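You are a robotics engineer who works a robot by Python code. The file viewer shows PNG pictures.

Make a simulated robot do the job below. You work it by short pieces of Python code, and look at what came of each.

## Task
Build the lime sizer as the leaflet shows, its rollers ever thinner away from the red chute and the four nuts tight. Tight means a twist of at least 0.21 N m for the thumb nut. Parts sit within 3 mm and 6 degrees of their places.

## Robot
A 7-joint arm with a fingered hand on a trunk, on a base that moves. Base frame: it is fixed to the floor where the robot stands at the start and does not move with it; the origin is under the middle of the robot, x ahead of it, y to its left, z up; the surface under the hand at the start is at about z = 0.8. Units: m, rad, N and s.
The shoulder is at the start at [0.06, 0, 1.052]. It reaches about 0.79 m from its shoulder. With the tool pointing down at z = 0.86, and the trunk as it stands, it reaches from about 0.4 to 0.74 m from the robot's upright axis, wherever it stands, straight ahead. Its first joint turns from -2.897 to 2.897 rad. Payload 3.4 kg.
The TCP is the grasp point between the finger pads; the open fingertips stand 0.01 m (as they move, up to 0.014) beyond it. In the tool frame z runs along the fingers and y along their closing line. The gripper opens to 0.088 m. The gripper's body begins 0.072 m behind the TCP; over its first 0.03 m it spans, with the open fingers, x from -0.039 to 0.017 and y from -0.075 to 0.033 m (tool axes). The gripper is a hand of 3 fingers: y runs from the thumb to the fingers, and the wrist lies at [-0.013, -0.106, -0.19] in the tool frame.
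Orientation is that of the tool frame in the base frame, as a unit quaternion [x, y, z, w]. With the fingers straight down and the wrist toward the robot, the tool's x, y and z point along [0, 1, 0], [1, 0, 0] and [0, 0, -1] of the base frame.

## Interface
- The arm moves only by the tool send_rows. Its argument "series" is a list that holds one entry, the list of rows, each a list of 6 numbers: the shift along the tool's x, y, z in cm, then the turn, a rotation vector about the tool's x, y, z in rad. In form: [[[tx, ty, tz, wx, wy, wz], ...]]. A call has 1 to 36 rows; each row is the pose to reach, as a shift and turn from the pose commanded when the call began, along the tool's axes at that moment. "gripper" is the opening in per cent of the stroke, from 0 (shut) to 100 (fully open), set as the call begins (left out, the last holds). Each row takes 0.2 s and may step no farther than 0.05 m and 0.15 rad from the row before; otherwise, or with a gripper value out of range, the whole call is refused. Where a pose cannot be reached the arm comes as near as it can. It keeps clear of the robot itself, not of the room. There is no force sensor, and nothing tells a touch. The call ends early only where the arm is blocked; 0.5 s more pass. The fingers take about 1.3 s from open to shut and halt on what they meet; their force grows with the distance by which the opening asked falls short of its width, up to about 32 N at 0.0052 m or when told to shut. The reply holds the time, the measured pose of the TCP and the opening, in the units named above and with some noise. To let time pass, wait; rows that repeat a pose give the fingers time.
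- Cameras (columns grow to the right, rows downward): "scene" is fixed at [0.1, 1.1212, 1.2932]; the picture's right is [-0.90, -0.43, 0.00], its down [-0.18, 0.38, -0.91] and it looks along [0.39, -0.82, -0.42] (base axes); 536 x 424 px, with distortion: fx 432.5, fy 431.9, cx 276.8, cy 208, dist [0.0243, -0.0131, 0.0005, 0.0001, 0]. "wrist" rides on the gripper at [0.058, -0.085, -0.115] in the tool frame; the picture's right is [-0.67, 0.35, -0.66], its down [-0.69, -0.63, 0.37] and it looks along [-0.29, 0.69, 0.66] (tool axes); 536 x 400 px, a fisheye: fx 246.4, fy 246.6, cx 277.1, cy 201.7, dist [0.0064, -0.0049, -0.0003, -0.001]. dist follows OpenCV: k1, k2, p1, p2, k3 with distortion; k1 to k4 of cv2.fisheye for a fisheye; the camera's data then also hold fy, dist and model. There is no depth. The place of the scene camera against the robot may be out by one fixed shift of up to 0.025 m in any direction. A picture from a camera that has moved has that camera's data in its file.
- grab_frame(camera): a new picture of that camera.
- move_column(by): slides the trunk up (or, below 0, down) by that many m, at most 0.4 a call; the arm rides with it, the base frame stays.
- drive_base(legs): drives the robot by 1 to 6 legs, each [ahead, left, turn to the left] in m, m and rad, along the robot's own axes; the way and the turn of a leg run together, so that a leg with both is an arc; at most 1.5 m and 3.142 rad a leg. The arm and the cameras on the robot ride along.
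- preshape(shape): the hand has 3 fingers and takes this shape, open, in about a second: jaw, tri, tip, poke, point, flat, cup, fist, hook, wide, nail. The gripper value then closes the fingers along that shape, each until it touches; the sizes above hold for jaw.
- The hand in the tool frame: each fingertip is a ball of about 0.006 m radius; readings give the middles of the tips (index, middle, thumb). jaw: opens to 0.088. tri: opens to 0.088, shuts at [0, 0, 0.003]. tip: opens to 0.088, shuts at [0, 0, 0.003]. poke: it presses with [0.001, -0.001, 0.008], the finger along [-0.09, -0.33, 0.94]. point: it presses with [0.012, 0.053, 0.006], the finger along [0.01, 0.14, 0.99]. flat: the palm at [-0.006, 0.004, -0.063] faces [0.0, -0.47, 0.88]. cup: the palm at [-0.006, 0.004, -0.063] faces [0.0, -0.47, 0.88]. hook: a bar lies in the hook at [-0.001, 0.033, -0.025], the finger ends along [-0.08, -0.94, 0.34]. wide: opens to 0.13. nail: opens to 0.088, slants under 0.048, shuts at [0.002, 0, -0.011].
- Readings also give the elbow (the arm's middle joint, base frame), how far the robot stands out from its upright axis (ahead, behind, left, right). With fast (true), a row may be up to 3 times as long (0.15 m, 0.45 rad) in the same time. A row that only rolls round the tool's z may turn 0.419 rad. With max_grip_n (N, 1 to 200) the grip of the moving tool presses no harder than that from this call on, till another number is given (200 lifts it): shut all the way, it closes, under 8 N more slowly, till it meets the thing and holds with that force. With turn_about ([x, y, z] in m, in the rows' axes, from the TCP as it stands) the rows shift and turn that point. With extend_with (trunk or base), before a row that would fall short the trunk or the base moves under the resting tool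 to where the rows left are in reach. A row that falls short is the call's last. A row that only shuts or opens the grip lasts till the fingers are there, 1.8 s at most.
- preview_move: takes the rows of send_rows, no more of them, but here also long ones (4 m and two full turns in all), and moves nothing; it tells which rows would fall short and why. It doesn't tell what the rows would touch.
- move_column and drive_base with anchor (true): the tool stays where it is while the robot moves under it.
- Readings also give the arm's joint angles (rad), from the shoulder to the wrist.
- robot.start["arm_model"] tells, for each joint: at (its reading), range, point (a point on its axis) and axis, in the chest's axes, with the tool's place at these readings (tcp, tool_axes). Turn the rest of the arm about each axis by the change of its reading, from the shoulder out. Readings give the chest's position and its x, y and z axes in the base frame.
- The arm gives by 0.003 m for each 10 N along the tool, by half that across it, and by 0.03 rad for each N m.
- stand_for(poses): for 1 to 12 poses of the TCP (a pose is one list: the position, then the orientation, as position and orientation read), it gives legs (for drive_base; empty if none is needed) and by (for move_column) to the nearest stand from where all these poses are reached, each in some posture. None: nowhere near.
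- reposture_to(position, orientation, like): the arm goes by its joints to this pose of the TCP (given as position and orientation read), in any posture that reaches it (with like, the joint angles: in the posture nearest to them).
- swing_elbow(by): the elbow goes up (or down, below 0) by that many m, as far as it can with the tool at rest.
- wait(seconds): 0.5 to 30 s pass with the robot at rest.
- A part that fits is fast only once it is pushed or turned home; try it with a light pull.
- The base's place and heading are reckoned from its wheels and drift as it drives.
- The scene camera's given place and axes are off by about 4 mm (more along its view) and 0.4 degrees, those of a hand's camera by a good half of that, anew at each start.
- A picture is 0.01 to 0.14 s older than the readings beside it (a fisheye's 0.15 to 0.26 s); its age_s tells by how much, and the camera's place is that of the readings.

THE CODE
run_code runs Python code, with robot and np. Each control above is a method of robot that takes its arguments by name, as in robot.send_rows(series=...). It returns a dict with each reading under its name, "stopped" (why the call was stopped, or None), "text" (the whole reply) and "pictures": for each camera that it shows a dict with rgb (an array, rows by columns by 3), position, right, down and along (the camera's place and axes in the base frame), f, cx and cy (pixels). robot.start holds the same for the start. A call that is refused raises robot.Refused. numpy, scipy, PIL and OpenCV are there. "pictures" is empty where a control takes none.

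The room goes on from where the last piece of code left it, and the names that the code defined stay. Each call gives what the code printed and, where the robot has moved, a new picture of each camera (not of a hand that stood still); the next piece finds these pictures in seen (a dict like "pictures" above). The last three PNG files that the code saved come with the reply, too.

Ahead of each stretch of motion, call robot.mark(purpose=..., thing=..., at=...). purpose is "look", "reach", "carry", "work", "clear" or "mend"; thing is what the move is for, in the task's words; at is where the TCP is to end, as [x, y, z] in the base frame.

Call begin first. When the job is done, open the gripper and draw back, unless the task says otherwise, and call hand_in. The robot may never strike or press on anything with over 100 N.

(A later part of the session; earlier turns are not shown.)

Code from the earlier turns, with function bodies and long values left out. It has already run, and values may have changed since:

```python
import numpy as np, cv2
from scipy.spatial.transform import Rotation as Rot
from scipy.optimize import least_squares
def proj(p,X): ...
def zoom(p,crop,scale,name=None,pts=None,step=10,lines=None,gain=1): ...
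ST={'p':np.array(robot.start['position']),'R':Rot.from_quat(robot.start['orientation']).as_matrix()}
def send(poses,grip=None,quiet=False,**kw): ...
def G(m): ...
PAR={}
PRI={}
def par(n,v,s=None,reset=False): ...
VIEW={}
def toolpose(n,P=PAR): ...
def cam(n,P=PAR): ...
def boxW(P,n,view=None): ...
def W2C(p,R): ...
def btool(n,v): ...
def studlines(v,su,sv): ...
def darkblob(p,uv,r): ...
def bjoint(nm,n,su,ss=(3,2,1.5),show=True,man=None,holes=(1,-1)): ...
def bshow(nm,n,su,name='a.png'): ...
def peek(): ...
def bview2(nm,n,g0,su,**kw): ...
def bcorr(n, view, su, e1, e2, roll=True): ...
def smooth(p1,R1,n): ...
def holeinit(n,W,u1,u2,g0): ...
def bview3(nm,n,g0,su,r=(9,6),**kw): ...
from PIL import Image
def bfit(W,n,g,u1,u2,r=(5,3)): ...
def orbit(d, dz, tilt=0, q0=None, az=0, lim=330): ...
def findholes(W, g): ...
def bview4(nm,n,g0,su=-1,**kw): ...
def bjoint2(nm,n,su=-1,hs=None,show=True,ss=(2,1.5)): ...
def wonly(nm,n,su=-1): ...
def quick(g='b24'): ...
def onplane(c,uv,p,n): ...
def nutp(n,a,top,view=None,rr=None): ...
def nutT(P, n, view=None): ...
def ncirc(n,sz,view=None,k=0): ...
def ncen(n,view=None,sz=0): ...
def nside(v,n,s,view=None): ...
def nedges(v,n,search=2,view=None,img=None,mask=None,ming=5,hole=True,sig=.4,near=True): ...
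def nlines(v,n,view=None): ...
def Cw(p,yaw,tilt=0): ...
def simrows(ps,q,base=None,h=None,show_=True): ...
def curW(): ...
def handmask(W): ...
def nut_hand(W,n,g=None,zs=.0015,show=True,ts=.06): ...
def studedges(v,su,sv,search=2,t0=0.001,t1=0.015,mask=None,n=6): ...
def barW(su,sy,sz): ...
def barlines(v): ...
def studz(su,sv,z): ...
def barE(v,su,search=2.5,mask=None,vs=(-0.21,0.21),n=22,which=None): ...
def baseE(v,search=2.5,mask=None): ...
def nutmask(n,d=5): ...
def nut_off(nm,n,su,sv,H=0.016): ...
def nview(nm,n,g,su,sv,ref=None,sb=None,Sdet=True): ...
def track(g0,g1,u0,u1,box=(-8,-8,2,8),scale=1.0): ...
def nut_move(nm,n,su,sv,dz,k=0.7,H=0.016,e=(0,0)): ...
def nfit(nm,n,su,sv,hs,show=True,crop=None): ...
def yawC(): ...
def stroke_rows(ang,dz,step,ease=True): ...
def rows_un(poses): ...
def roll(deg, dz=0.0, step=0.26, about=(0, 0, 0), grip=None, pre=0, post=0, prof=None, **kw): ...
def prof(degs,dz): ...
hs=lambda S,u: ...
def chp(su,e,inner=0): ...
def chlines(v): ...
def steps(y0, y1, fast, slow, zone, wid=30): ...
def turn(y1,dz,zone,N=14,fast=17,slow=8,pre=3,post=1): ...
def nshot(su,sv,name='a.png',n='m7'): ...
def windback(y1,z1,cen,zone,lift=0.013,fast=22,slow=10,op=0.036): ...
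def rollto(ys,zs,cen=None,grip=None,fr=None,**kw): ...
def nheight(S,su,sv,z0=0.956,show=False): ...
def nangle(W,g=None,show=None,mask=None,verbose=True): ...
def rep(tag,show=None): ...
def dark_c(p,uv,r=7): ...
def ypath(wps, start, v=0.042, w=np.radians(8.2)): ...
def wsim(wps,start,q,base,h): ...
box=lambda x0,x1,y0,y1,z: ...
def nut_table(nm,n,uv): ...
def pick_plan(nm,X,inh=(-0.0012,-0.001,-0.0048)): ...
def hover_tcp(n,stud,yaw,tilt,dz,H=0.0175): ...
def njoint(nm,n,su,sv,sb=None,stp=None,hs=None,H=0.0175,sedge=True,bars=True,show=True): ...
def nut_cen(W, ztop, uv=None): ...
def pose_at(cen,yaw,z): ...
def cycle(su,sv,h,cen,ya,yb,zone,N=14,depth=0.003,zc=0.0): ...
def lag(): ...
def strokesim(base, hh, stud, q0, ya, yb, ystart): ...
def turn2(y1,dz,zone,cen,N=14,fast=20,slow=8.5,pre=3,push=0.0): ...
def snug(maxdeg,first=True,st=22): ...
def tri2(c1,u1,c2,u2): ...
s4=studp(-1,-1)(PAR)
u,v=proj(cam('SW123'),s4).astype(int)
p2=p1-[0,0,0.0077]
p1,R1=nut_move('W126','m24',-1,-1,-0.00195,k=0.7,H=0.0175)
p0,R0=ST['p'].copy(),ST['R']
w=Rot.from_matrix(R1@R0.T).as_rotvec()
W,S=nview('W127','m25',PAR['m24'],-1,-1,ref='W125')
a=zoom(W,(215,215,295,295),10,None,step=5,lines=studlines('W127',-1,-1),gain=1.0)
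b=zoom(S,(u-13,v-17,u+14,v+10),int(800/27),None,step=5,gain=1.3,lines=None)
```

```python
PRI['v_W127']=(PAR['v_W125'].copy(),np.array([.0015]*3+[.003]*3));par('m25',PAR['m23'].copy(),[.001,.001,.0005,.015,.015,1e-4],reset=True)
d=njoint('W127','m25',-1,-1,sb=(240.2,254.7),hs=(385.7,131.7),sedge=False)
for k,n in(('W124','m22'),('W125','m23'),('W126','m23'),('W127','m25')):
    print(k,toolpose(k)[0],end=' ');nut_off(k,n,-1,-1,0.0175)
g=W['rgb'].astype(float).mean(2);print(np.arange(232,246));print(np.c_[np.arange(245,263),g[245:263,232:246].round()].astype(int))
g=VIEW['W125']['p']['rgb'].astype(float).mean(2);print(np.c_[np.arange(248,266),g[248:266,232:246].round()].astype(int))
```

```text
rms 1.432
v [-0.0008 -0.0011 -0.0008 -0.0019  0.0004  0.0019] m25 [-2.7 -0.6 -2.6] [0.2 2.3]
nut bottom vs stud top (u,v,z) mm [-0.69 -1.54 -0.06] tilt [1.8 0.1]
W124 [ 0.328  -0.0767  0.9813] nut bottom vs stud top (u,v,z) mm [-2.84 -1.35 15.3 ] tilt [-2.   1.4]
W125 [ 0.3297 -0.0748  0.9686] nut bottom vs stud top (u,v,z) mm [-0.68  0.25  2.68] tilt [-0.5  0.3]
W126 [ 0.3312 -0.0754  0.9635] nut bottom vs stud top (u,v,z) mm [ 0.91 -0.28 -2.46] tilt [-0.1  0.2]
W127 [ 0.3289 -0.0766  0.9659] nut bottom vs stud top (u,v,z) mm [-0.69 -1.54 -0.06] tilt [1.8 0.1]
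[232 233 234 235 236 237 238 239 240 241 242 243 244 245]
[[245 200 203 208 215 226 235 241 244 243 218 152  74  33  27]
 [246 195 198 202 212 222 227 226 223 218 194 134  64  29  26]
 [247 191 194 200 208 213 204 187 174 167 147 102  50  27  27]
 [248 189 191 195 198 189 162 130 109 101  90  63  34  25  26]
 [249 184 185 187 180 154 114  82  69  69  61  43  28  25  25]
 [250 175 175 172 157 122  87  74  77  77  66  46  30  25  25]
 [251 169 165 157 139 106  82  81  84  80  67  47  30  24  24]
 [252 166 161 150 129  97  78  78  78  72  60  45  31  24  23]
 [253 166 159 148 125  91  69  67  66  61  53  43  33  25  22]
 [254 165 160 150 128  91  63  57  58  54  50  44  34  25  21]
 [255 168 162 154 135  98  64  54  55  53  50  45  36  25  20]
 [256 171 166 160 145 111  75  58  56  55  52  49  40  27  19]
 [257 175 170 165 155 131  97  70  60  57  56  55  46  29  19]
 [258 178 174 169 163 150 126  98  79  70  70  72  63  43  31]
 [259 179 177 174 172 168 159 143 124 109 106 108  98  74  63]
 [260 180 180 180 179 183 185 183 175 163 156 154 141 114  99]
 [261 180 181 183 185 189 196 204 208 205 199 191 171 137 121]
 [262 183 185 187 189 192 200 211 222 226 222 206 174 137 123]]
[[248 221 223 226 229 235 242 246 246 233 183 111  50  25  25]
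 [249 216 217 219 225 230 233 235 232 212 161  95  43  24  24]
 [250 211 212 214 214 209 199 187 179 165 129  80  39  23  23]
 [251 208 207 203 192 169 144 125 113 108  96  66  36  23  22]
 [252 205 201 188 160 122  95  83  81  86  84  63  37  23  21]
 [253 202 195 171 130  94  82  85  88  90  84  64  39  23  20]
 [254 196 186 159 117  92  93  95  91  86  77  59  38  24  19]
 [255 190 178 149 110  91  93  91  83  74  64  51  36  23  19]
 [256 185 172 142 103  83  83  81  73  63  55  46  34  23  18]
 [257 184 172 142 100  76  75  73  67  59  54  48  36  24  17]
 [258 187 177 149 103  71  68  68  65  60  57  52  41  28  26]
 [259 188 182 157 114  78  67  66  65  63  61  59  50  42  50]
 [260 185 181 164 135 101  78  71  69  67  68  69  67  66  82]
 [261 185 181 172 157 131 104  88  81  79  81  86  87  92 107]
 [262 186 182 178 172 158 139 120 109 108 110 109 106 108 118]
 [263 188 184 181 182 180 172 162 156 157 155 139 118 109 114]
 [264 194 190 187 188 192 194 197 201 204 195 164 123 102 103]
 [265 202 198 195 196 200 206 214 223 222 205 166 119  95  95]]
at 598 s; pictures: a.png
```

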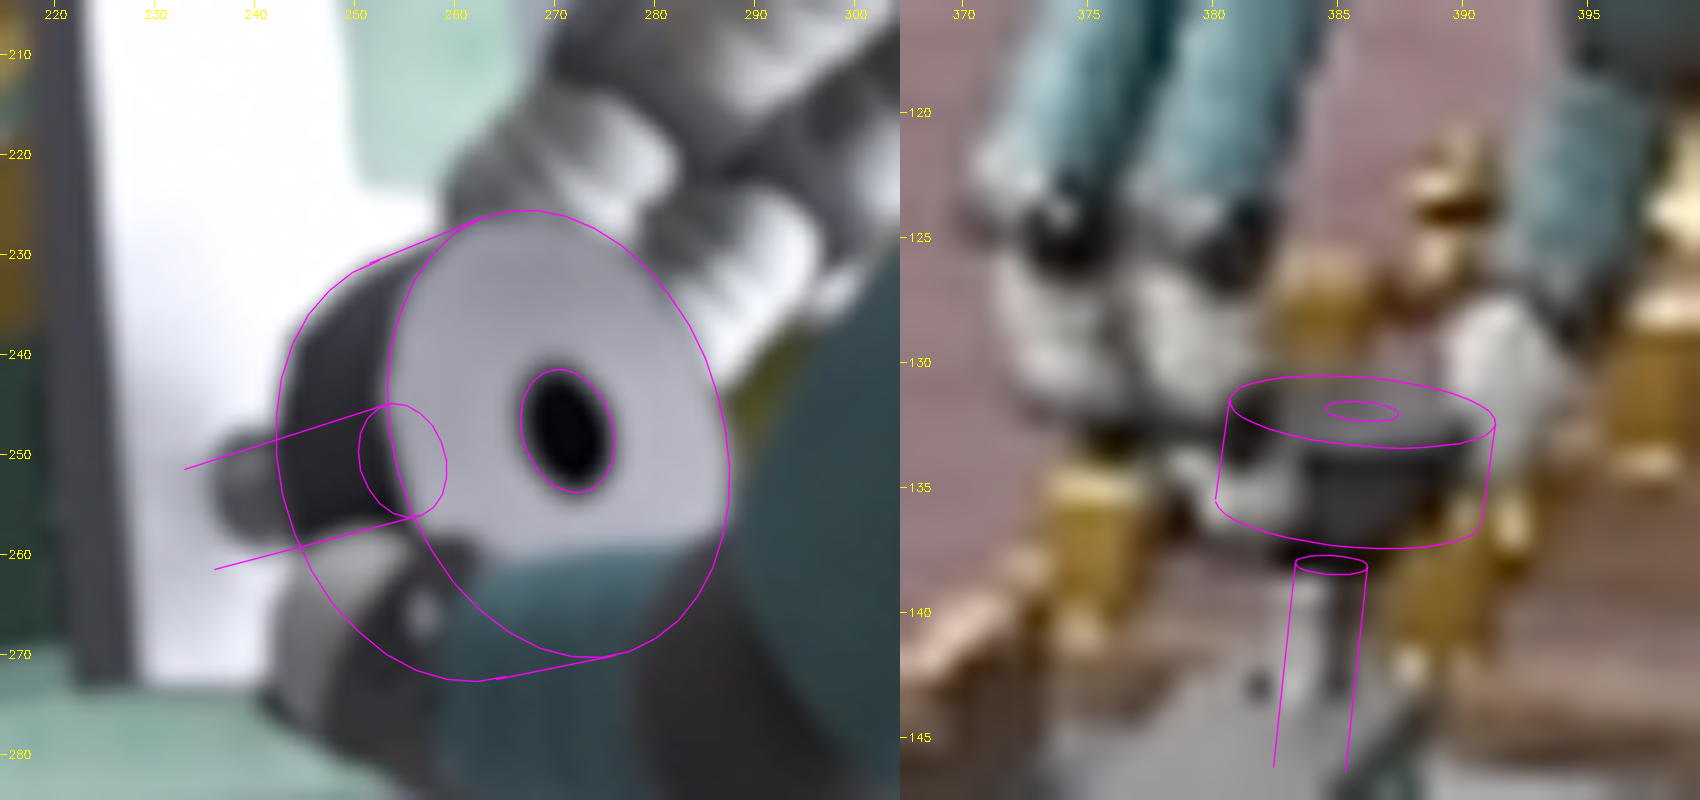

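```python
p1,R1=nut_move('W127','m25',-1,-1,0.0004,k=0.8,H=0.0175,e=(-0.0004,0));print(p1-ST['p'],np.degrees(Rot.from_matrix(ST['R'].T@R1).as_rotvec()))
robot.mark(purpose='mend',thing='fourth thumb nut',at=[float(x) for x in p1])
send(smooth(p1,R1,2))
W,S=nview('W128','m26',PAR['m25'],-1,-1,ref='W125')
def holec(W,g):
    # centre of the bar's hole from its left arc, top and bottom
    im=W['rgb'].astype(float).mean(2);from scipy.ndimage import map_coordinates as mc
    pts=[]
    for a in np.radians(np.arange(95,266,8)):
        r=np.arange(3,9,.1);P=np.c_[g[0]+r*np.cos(a),g[1]-r*np.sin(a)];v=mc(im,[P[:,1],P[:,0]],order=3);k=np.argmax(np.gradient(v));pts.append(P[k])
    pts=np.array(pts);f=lambda x:np.hypot((pts[:,0]-x[0])/0.86,pts[:,1]-x[1])-x[2]
    return least_squares(f,[g[0],g[1],5.9],loss='soft_l1',f_scale=.2).x
for k,g in(('W124',(233.6,258.1)),('W125',(239.6,256.5)),('W127',(240.5,253.3))):print(k,holec(VIEW[k]['p'],g))
gq=proj(cam('W128'),studz(-1,-1,0.9348)(PAR))+[0.3,-1.35];hc=holec(W,gq);hc=holec(W,hc[:2]);print(gq,hc)
a=zoom(W,(215,215,295,295),10,None,step=5,lines=studlines('W128',-1,-1),gain=1.0);b=zoom(S,(u-13,v-17,u+14,v+10),int(800/27),None,step=5,gain=1.3,lines=None)
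Image.fromarray(a).save('a.png');Image.fromarray(b).save('b.png');print(proj(cam('SW128'),ncen('m26','W128')(PAR)))
```

```text
[0.0007 0.0015 0.0005] [ 0.941   1.0887 -0.0381]
t 598.6 stopped None pos [0.3259, -0.0777, 0.9681] cmd [ 0.3248 -0.0766  0.9697] dp mm [ 1.1 -1.1 -1.6] drot deg [ 0.11  0.12 -0.01] gap 0.0218 
 q [1.511, 0.518, 1.616, 2.192, -0.127, 0.485, -0.794] base [-0.1095, -0.131, -0.012] chest [-0.1106, -0.133, 1.0565]
W124 [233.4409 258.1161   5.6063]
W125 [239.6753 256.2808   6.2328]
W127 [240.8422 253.1497   6.2458]
[239.4555 253.263 ] [240.6703 255.3525   6.2716]
[385.5228 131.6668]
at 599 s; pictures: scene, wrist, a.png, b.png
```

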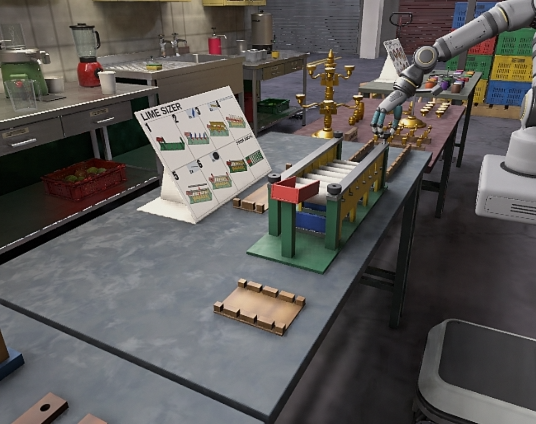

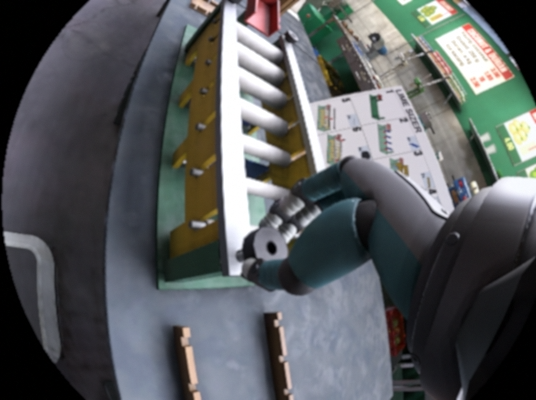

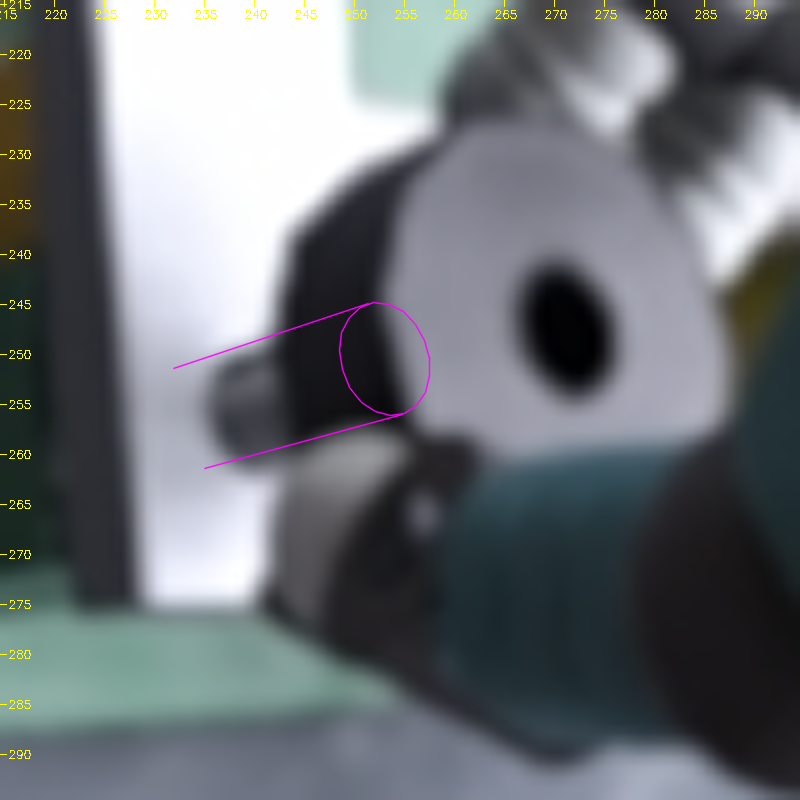

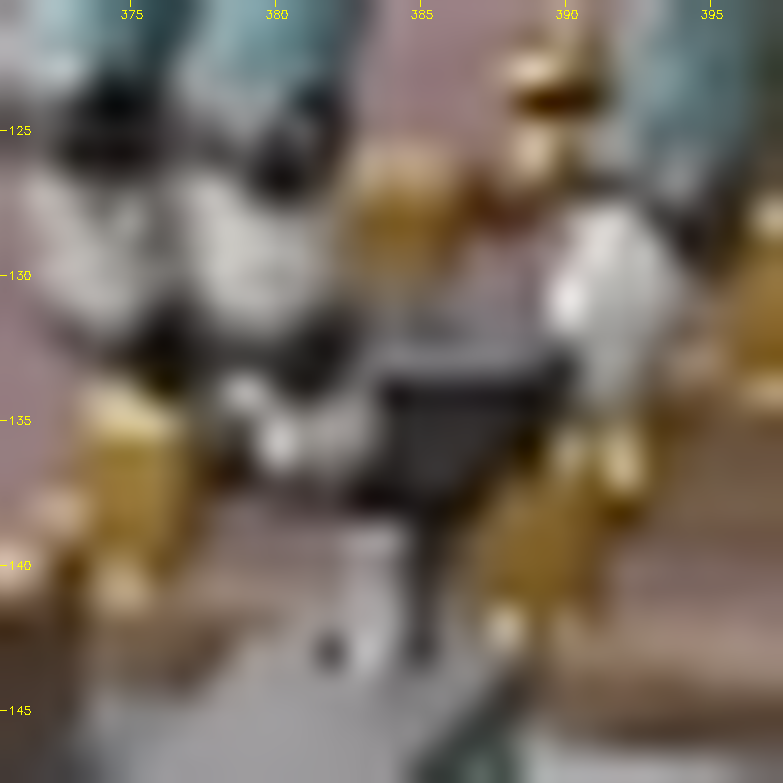

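```python
PRI['v_W128']=(PAR['v_W127'].copy(),np.array([.002]*3+[.003]*3));par('m26',PAR['m23'].copy(),[.001,.001,.0005,.015,.015,1e-4],reset=True)
d=njoint('W128','m26',-1,-1,sb=(hc[0]-0.4,hc[1]+1.4),hs=(385.6,131.7),sedge=False)
```

```text
rms 0.861
   edge W128 base side 25 1.18 0.57
v [-0.0001  0.0012 -0.0011 -0.0037 -0.0042  0.0003] m26 [-2.5 -0.9 -3. ] [0.3 2.3]
nut bottom vs stud top (u,v,z) mm [ 0.02 -0.17 -0.15] tilt [ 0.7 -0.2]
at 599 s; pictures: a.png
```

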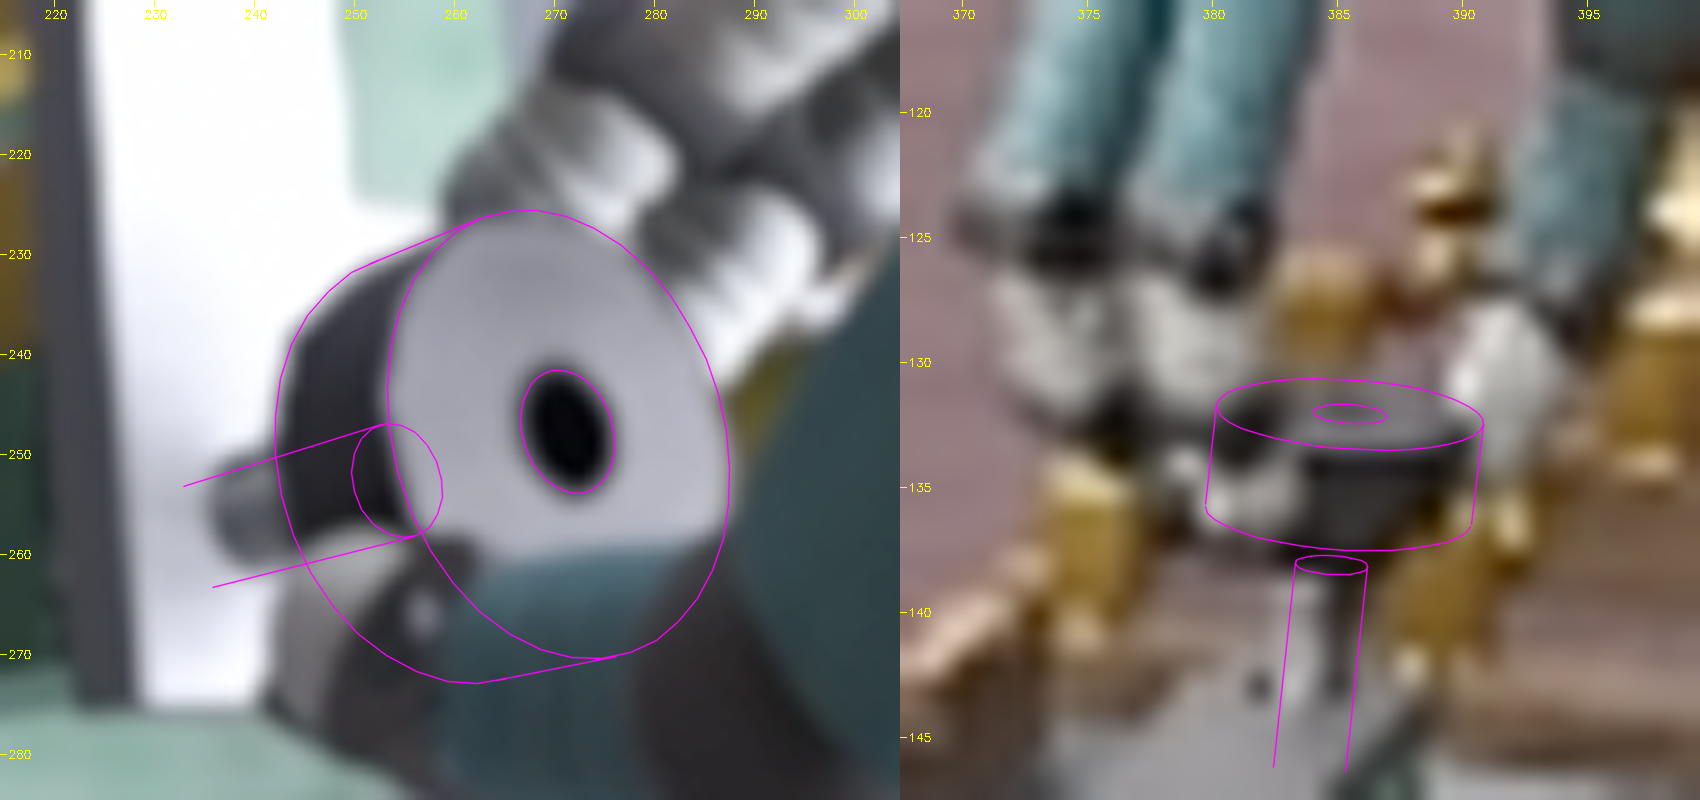

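```python
p1=ST['p'].copy()+[-0.0003,0,0];R1=ST['R']
robot.mark(purpose='carry',thing='fourth thumb nut',at=[float(x) for x in p1-[0,0,0.0045]])
send([(p1-[0,0,d],R1) for d in(0.001,0.002,0.0032,0.0045)]);print(ST['r']['fingertips'])
W,S=nview('W129','m27',PAR['m26'],-1,-1,ref='W128')
nut_hand(W,'m27',g=PAR['m26'],show=False)
a=zoom(W,(215,205,305,295),9,None,step=10,lines=studlines('W129',-1,-1)+nlines('tool','m26'),gain=1.0);b=zoom(S,(u-14,v-18,u+13,v+9),30,None,step=5,gain=1.3,lines=nlines('SW129','m26','W129'))
Image.fromarray(np.hstack([a,b])).save('a.png');nut_off('W129','m26',-1,-1,0.0175)
```

```text
t 599.6 stopped None pos [0.3269, -0.0766, 0.9637] cmd [ 0.3245 -0.0766  0.9652] dp mm [ 2.4  0.  -1.5] drot deg [ 0.11  0.12 -0.01] gap 0.0218 
 q [1.494, 0.52, 1.599, 2.194, -0.131, 0.473, -0.796] base [-0.1096, -0.131, -0.012] chest [-0.1109, -0.1332, 1.0565]
[[0.0052, 0.014, 0.0027], [-0.0091, 0.0153, 0.0028], [0.0009, -0.0198, 0.0025]]
rms 0.332
m27 [-2.7 -0.4 -2.5] [0.4 2. ] sd [0.5 0.7 1. ] [1.2 0.9] bottom [-2.3 -0.5  9. ]
nut bottom vs stud top (u,v,z) mm [-0.36  2.04 -3.23] tilt [ 0.8 -0.3]
at 600 s; pictures: scene, wrist, a.png
```

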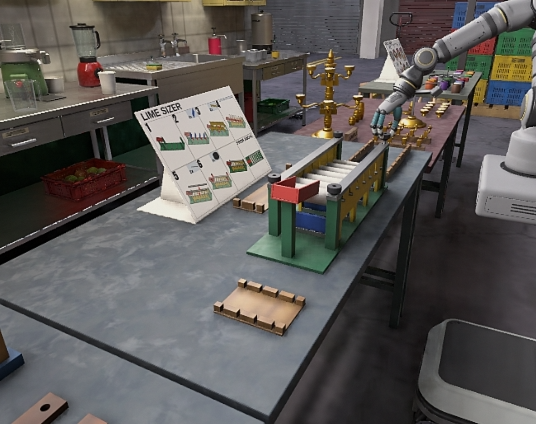

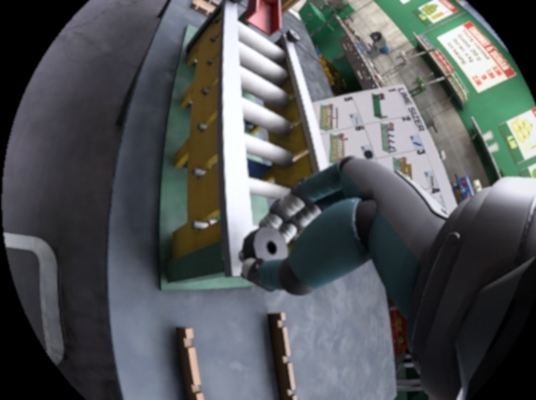

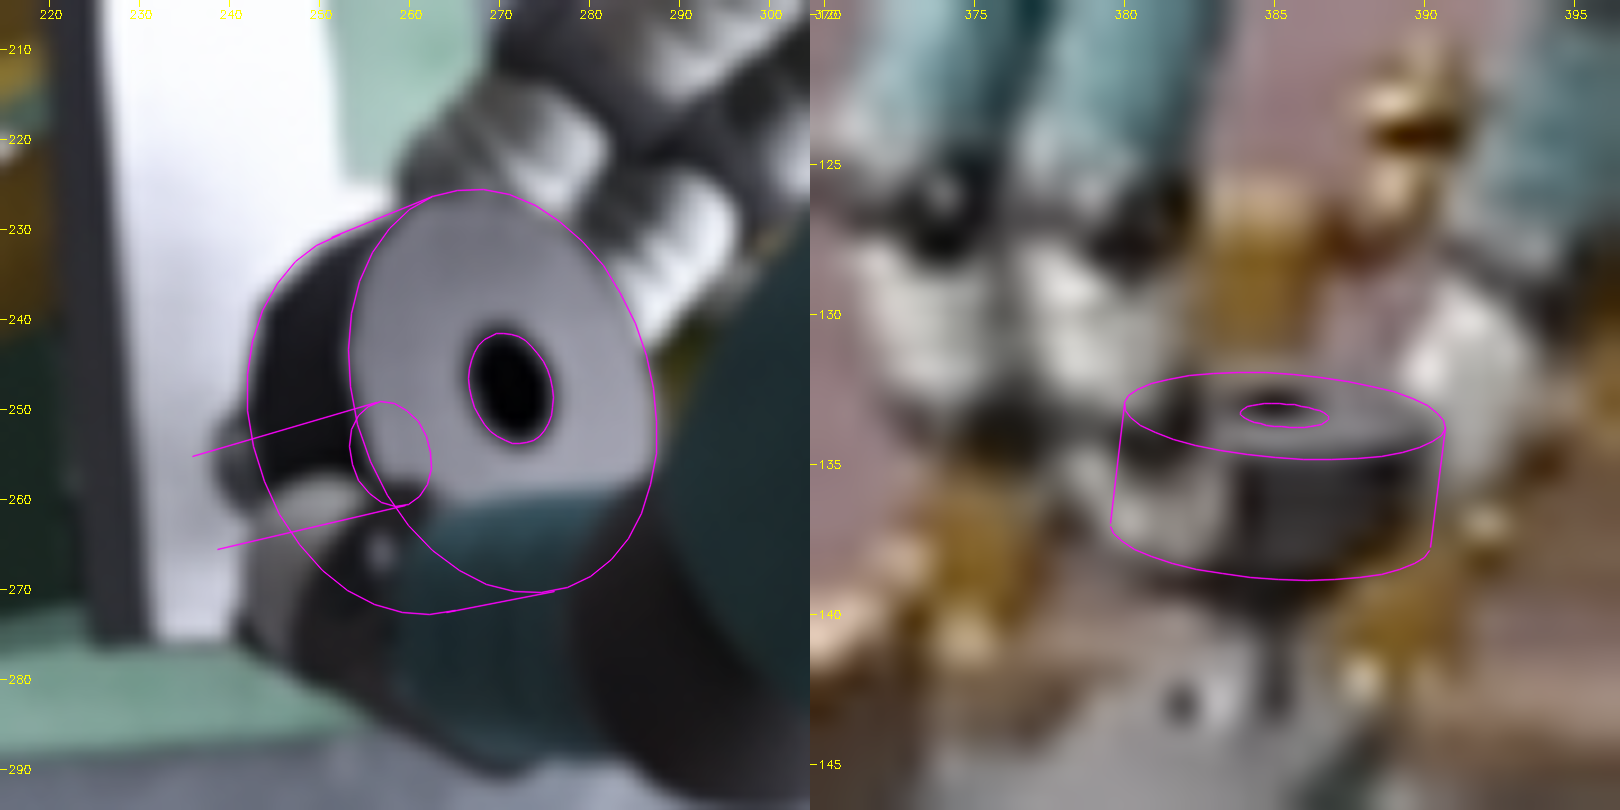

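```python
p1=ST['p'].copy();R1=ST['R']
robot.mark(purpose='carry',thing='fourth thumb nut',at=[float(x) for x in p1-[0,0,0.008]])
send([(p1-[0,0,d],R1) for d in(0.0025,0.0056,0.008)]);print(ST['r']['fingertips'])
W,S=nview('W130','m28',PAR['m26'],-1,-1,ref='W127')
nut_hand(W,'m28',g=PAR['m26'],show=False)
a=zoom(W,(215,205,305,295),9,None,step=10,lines=nlines('tool','m26'),gain=1.0);b=zoom(S,(u-14,v-18,u+13,v+9),30,None,step=5,gain=1.3,lines=nlines('SW130','m26','W130'))
Image.fromarray(np.hstack([a,b])).save('a.png');nut_off('W130','m26',-1,-1,0.0175);print(nheight(S,-1,-1,0.958))
print(ST['mp']+ST['mR']@PAR['m28'][:3],ST['p']+ST['R']@PAR['m28'][:3],W2C(s4,np.eye(3))[0])
```

```text
t 600.4 stopped None pos [0.3264, -0.0757, 0.9559] cmd [ 0.3245 -0.0766  0.9572] dp mm [ 1.9  0.9 -1.3] drot deg [ 0.11  0.12 -0.01] gap 0.0217 
 q [1.47, 0.525, 1.567, 2.208, -0.138, 0.445, -0.798] base [-0.1095, -0.131, -0.012] chest [-0.1112, -0.1329, 1.0547]
[[0.0052, 0.014, 0.0027], [-0.0091, 0.0153, 0.0028], [-0.001, -0.021, 0.0019]]
rms 0.353
m28 [-3.1 -0.9 -2.7] [0.9 1.8] sd [0.5 0.7 1. ] [1.2 0.9] bottom [-2.7 -1.   8.8]
nut bottom vs stud top (u,v,z) mm [ -2.06  -1.17 -11.42] tilt [ 0.6 -0.2]
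6.271754197047397
[ 0.328  -0.0783  0.9587] [ 0.3261 -0.0793  0.96  ] [ 0.3282 -0.0795  0.9522]
at 600 s; pictures: scene, wrist, a.png
```

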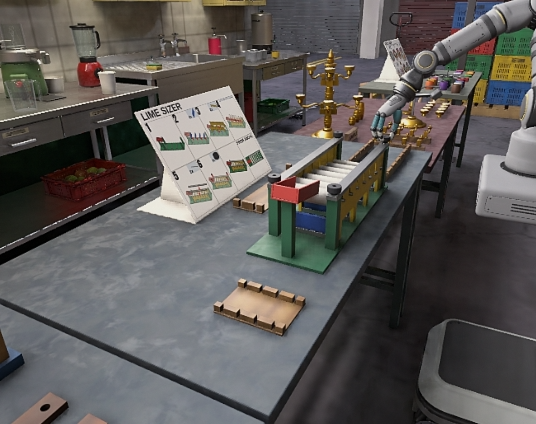

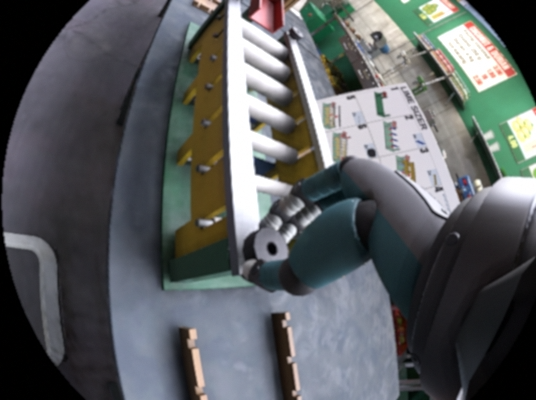

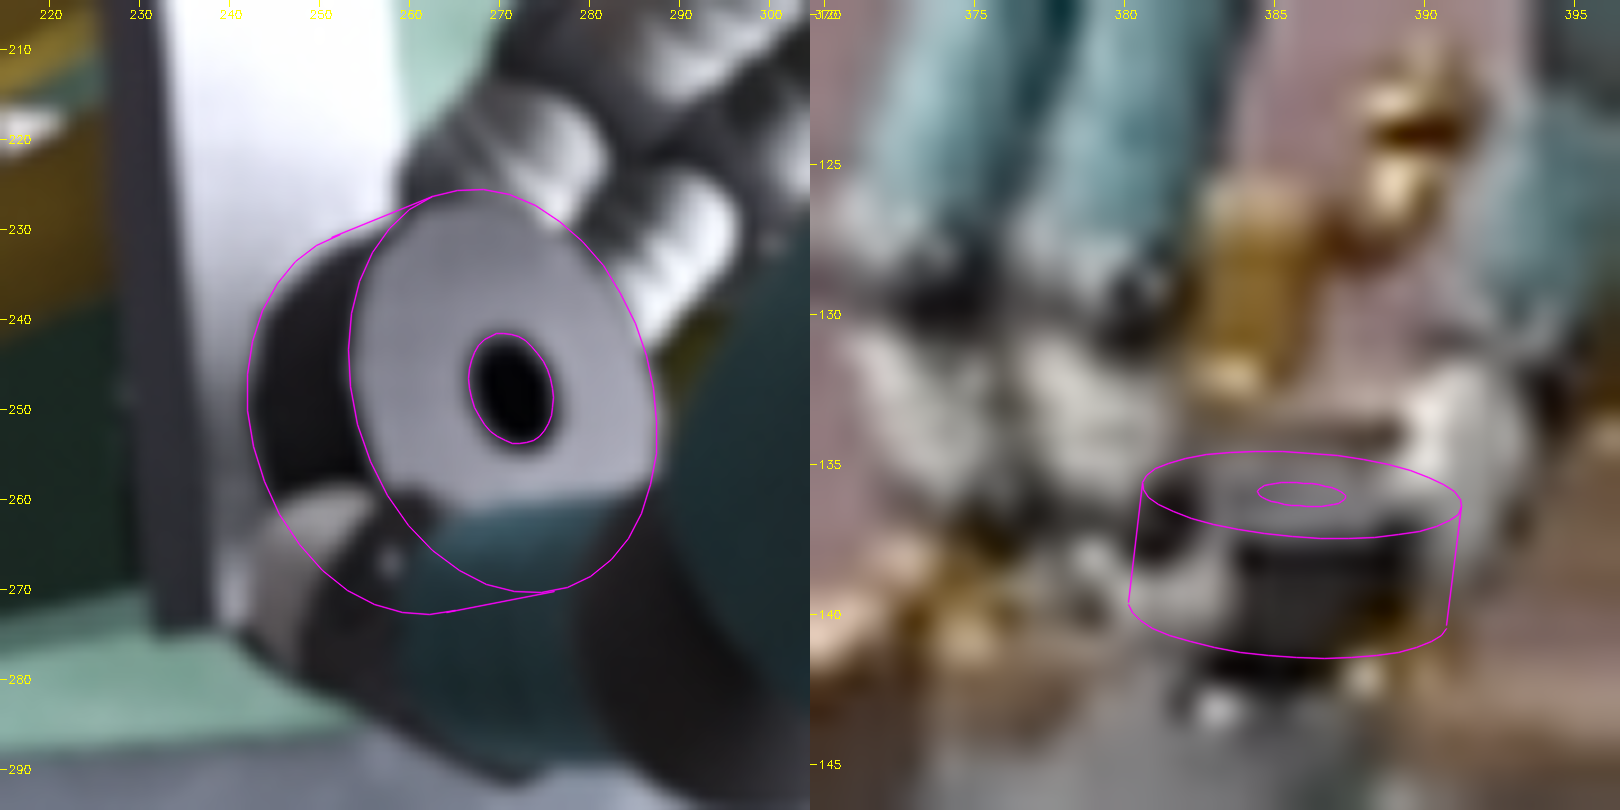

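```python
cen=np.array([0.3263,-0.0797]);zg0=0.9563;zg=zg0;y0=yawC();print(y0)
robot.mark(purpose='work',thing='fourth thumb nut',at=[float(cen[0]),float(cen[1]),zg])
pA,RA=pose_at(cen,y0+6,zg+0.013);p0,R0=ST['p'].copy(),ST['R']
w=Rot.from_matrix(RA@R0.T).as_rotvec()
send([(p0+[0,0,0.0003],R0),(p0+(pA-p0)*[.4,.4,.45],Rot.from_rotvec(.2*w).as_matrix()@R0),(pA,RA)],G(0.038))
ST['yaw']=y0+6
ys=np.r_[np.linspace(y0+6,168,7)[1:],176,180,180];zs=np.r_[[zg+0.013]*6,zg+0.009,zg+0.0026,zg]
rollto(ys,zs,cen,fr=np.ones(9))
W,a=rep('wb');W,S=nshot(-1,-1);print(nheight(S,-1,-1,0.958),nut_cen(W,0.9585))
```

```text
48.29712486494153
t 602.4 stopped None pos [0.3287, -0.0771, 0.9669] cmd [ 0.3268 -0.0786  0.9693] dp mm [ 1.9  1.5 -2.4] drot deg [-0.07  0.14  0.17] gap 0.0378 
 q [1.412, 0.609, 1.534, 2.105, -0.155, 0.609, -0.867] base [-0.1095, -0.131, -0.012] chest [-0.1108, -0.1308, 1.056]
t 604.6 stopped None pos [0.3271, -0.0799, 0.9552] cmd [ 0.3251 -0.08    0.9563] dp mm [ 2.   0.1 -1.1] drot deg [0.08 0.41 0.  ] gap 0.0378 
 q [0.536, 1.086, 1.257, 1.299, -0.613, 1.953, -2.457] base [-0.1095, -0.131, -0.012] chest [-0.1103, -0.1307, 1.056]
[[0.0052, 0.0247, 0.0029], [-0.0077, 0.0255, 0.0031], [0.0002, -0.026, 0.0034]]
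wb yaw 180.0 dp tool [-0.1 -2.   1.1] drot tool [-0.41 -0.08  0.  ]
centre [ 1.3  0.7 -3.7] phase in hand 7.8 amp 0.15 sd 0.6 n 108 | world cw angle mod 30: 7.8
6.04367205549261 [ 0.3263 -0.0808  0.9585]
at 605 s; pictures: scene, wrist, a.png
```

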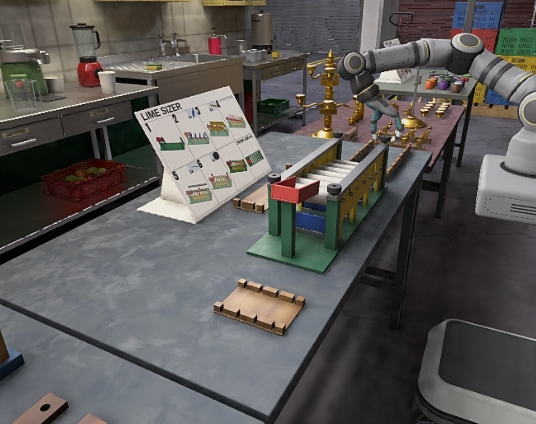

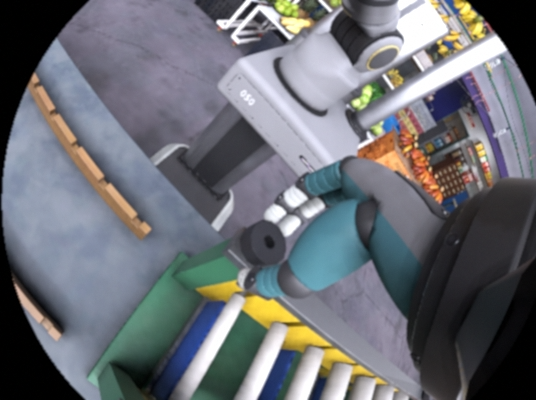

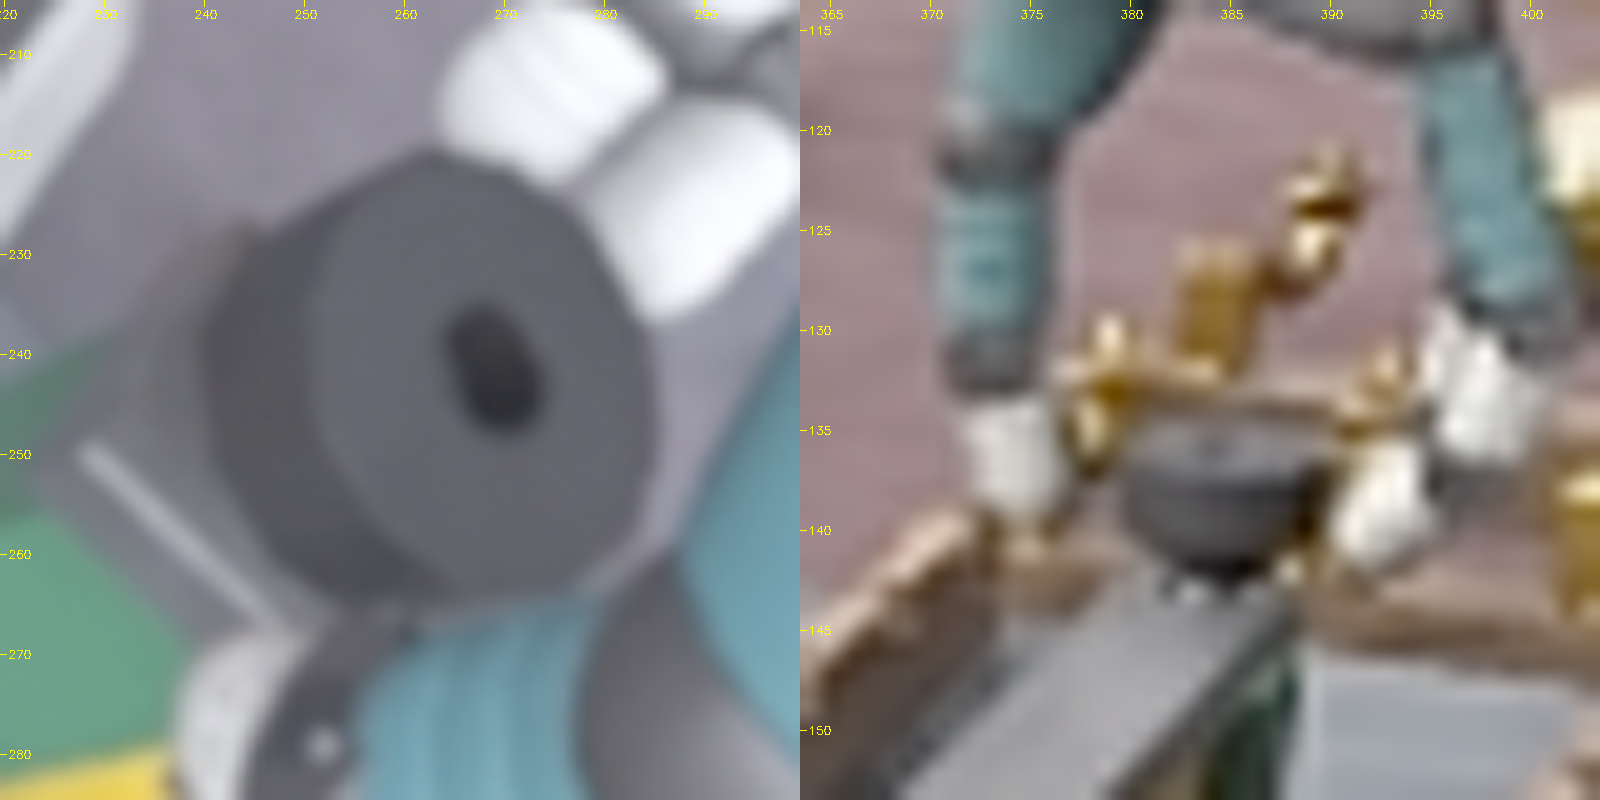

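```python
cen=np.array([0.3252,-0.0806]);h4=[6.04]
turn2(-156,1.25e-3*336/360,2,cen,push=0.001)
print(np.round(lag(),4));W,S=nshot(-1,-1);h=nheight(S,-1,-1,0.956);h4.append(h);print(h4,nut_cen(W,0.957));rep('s1')
```

```text
t 609.9 stopped None pos [0.3257, -0.0803, 0.9524] cmd [ 0.3242 -0.0814  0.9541] dp mm [ 1.5  1.1 -1.7] drot deg [-0.48  0.31  0.08] gap 0.0195 
 q [2.283, -0.904, 2.131, 1.354, 0.393, 1.833, 2.532] base [-0.1095, -0.131, -0.012] chest [-0.1107, -0.1314, 1.0557]
[[0.0048, 0.0169, 0.0042], [-0.0103, 0.0164, 0.0032], [-0.0016, -0.0185, 0.002]]
[-0.082  -0.0016  0.0048 -0.0103  0.0195]
[6.04, np.float64(5.421755729847488)] [ 0.3255 -0.0799  0.957 ]
s1 yaw -156.0 dp tool [-0.4 -1.8  1.7] drot tool [-0.48  0.31 -0.08]
centre [ 0.2  0.8 -4.1] phase in hand 2.5 amp 0.17 sd 0.7 n 89 | world cw angle mod 30: 8.4
at 610 s; pictures: scene, wrist, a.png
```

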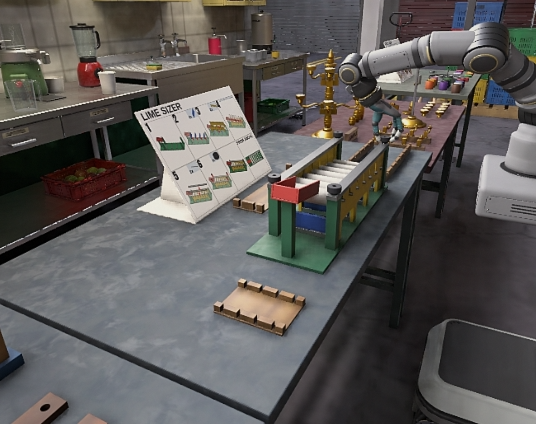

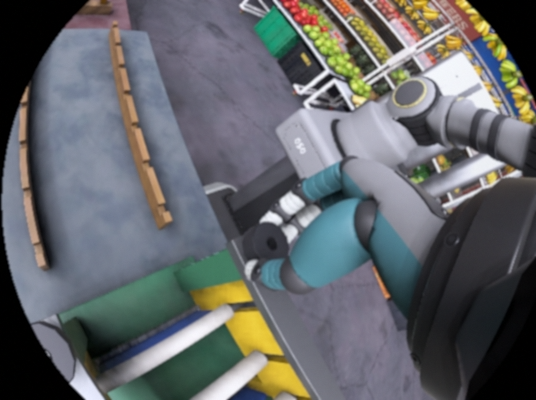

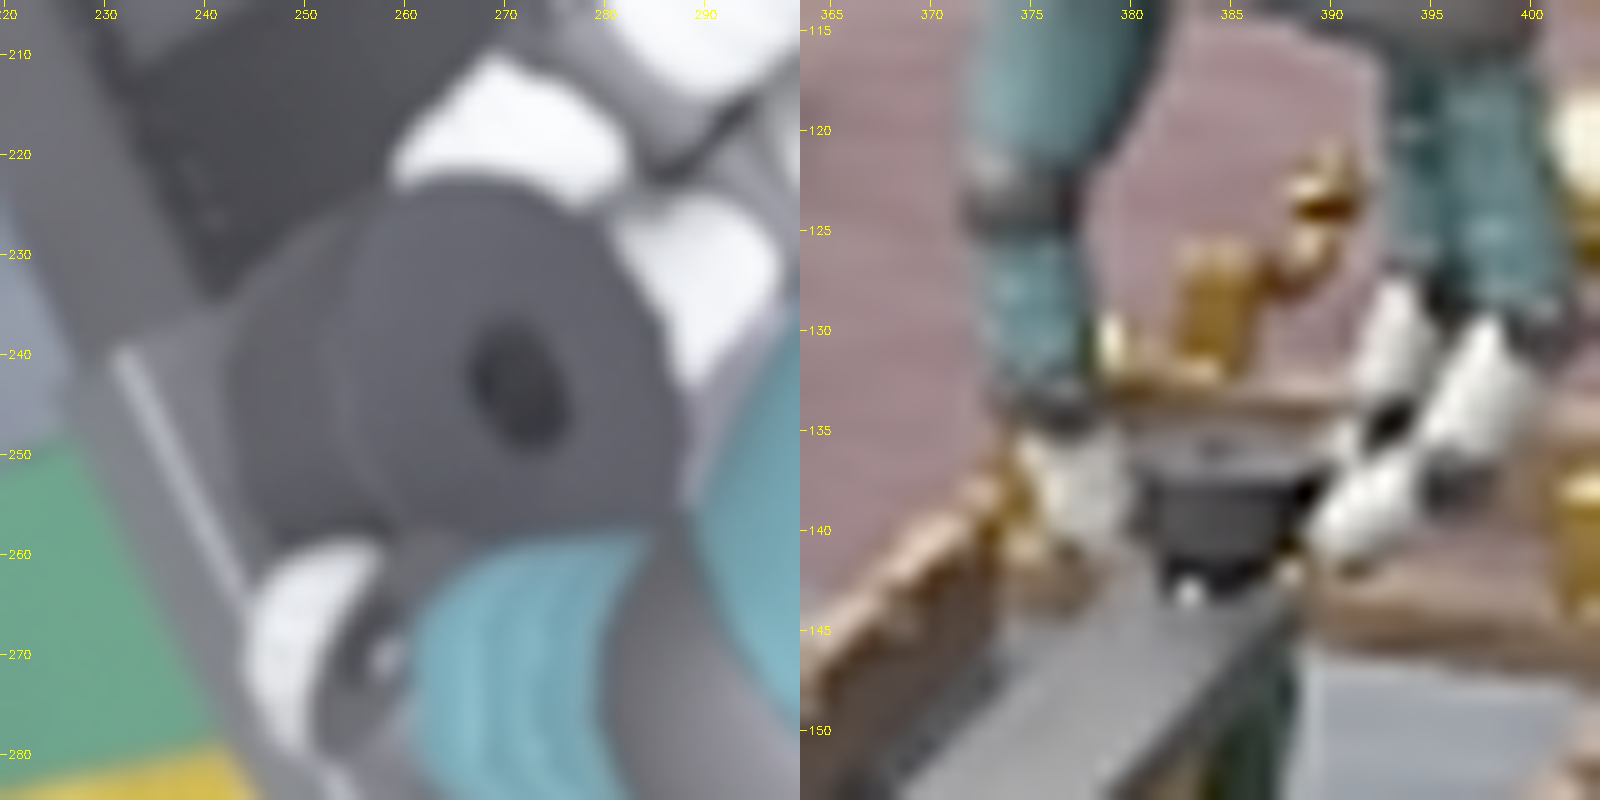

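```python
zg=zg0-0.0007;cen=np.array([0.3248,-0.0804])
windback(178,zg,cen,2,slow=10)
turn2(-156,1.25e-3*334/360,2,cen,push=0.0006)
print(np.round(lag(),4));W,S=nshot(-1,-1);h=nheight(S,-1,-1,0.9555);h4.append(h);print(h4,nut_cen(W,0.956));rep('s2')
```

```text
t 616.0 stopped None pos [0.3262, -0.0808, 0.9538] cmd [ 0.3236 -0.0807  0.9556] dp mm [ 2.6 -0.1 -1.8] drot deg [0.25 0.24 0.22] gap 0.0344 
 q [0.574, 1.152, 1.351, 1.314, -0.674, 1.972, -2.382] base [-0.1095, -0.131, -0.012] chest [-0.1106, -0.1325, 1.0571]
[[0.0053, 0.0241, 0.004], [-0.0083, 0.0247, 0.0042], [0.0001, -0.0251, 0.0032]]
t 621.8 stopped None pos [0.3244, -0.0813, 0.9507] cmd [ 0.3238 -0.0812  0.9538] dp mm [ 0.6 -0.1 -3.1] drot deg [-0.67  0.44 -0.08] gap 0.018 
 q [2.295, -0.894, 2.155, 1.36, 0.379, 1.824, 2.55] base [-0.1095, -0.131, -0.012] chest [-0.111, -0.1316, 1.0567]
[[0.0055, 0.0149, 0.0044], [-0.0102, 0.0155, 0.0029], [-0.0006, -0.0194, 0.0029]]
[ 0.0766 -0.0006  0.0055 -0.0102  0.018 ]
[6.04, np.float64(5.421755729847488), np.float64(3.926345600415382)] [ 0.3242 -0.0805  0.956 ]
s2 yaw -156.0 dp tool [ 0.3 -0.5  3.1] drot tool [-0.67  0.44  0.08]
centre [-0.3 -0.3 -4.6] phase in hand 2.9 amp 0.20 sd 0.7 n 93 | world cw angle mod 30: 8.9
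at 622 s; pictures: scene, wrist, a.png
```

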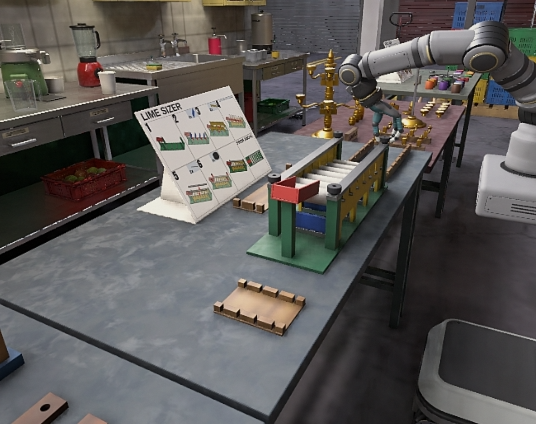

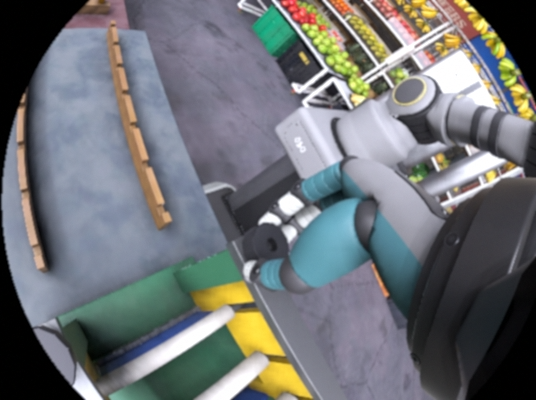

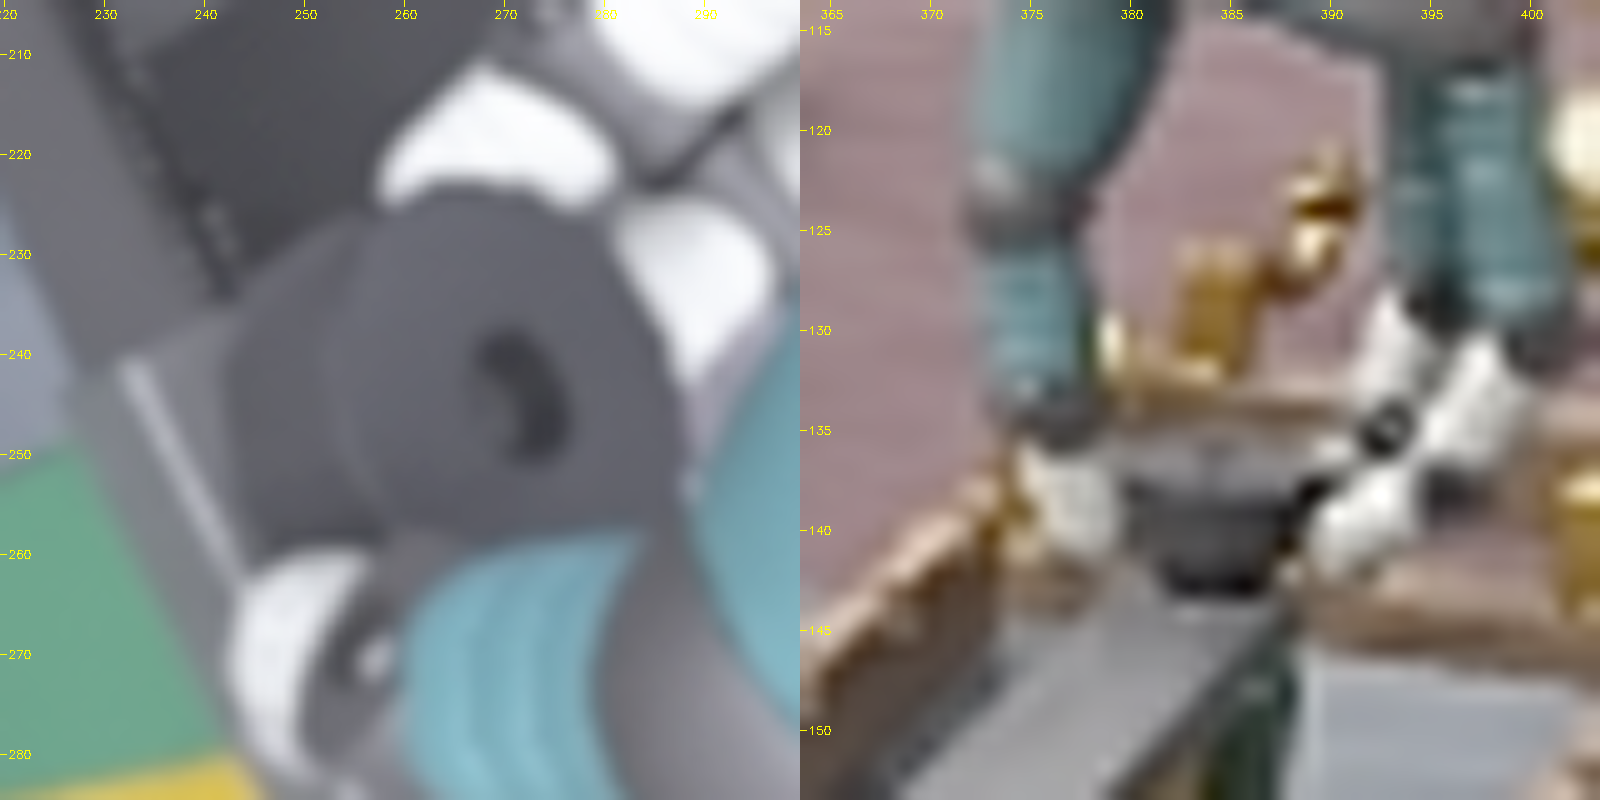

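```python
zg=zg0-0.0018;cen=np.array([0.3248,-0.0806])
windback(178,zg,cen,2,slow=10)
turn2(-156,1.25e-3*334/360,2,cen)
print(np.round(lag(),4));W,S=nshot(-1,-1);h=nheight(S,-1,-1,0.954);h4.append(h);print(h4,nut_cen(W,0.955));rep('s3')
```

```text
t 628.0 stopped None pos [0.3259, -0.0805, 0.9528] cmd [ 0.3236 -0.0809  0.9545] dp mm [ 2.3  0.4 -1.7] drot deg [0.25 0.4  0.22] gap 0.0333 
 q [0.576, 1.175, 1.375, 1.312, -0.693, 1.984, -2.365] base [-0.1095, -0.131, -0.012] chest [-0.1112, -0.1338, 1.0557]
[[0.0051, 0.0239, 0.0042], [-0.0101, 0.0239, 0.0044], [-0.0001, -0.0253, 0.0027]]
t 633.7 stopped None pos [0.3251, -0.0801, 0.9511] cmd [ 0.3238 -0.0814  0.9533] dp mm [ 1.3  1.3 -2.2] drot deg [-0.19  0.12  0.08] gap 0.0186 
 q [2.283, -0.897, 2.136, 1.363, 0.391, 1.824, 2.536] base [-0.1095, -0.131, -0.012] chest [-0.1103, -0.1316, 1.0565]
[[0.0057, 0.0154, 0.0037], [-0.0101, 0.0146, 0.0027], [-0.0016, -0.0187, 0.0024]]
[-0.082  -0.0016  0.0057 -0.0101  0.0186]
[6.04, np.float64(5.421755729847488), np.float64(3.926345600415382), np.float64(2.6150774600279814)] [ 0.3252 -0.0801  0.955 ]
s3 yaw -156.0 dp tool [-0.6 -1.7  2.2] drot tool [-0.19  0.12 -0.08]
centre [ 0.9 -1.5 -4.2] phase in hand 4.5 amp 0.13 sd 1.0 n 92 | world cw angle mod 30: 10.5
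at 634 s; pictures: scene, wrist, a.png
```

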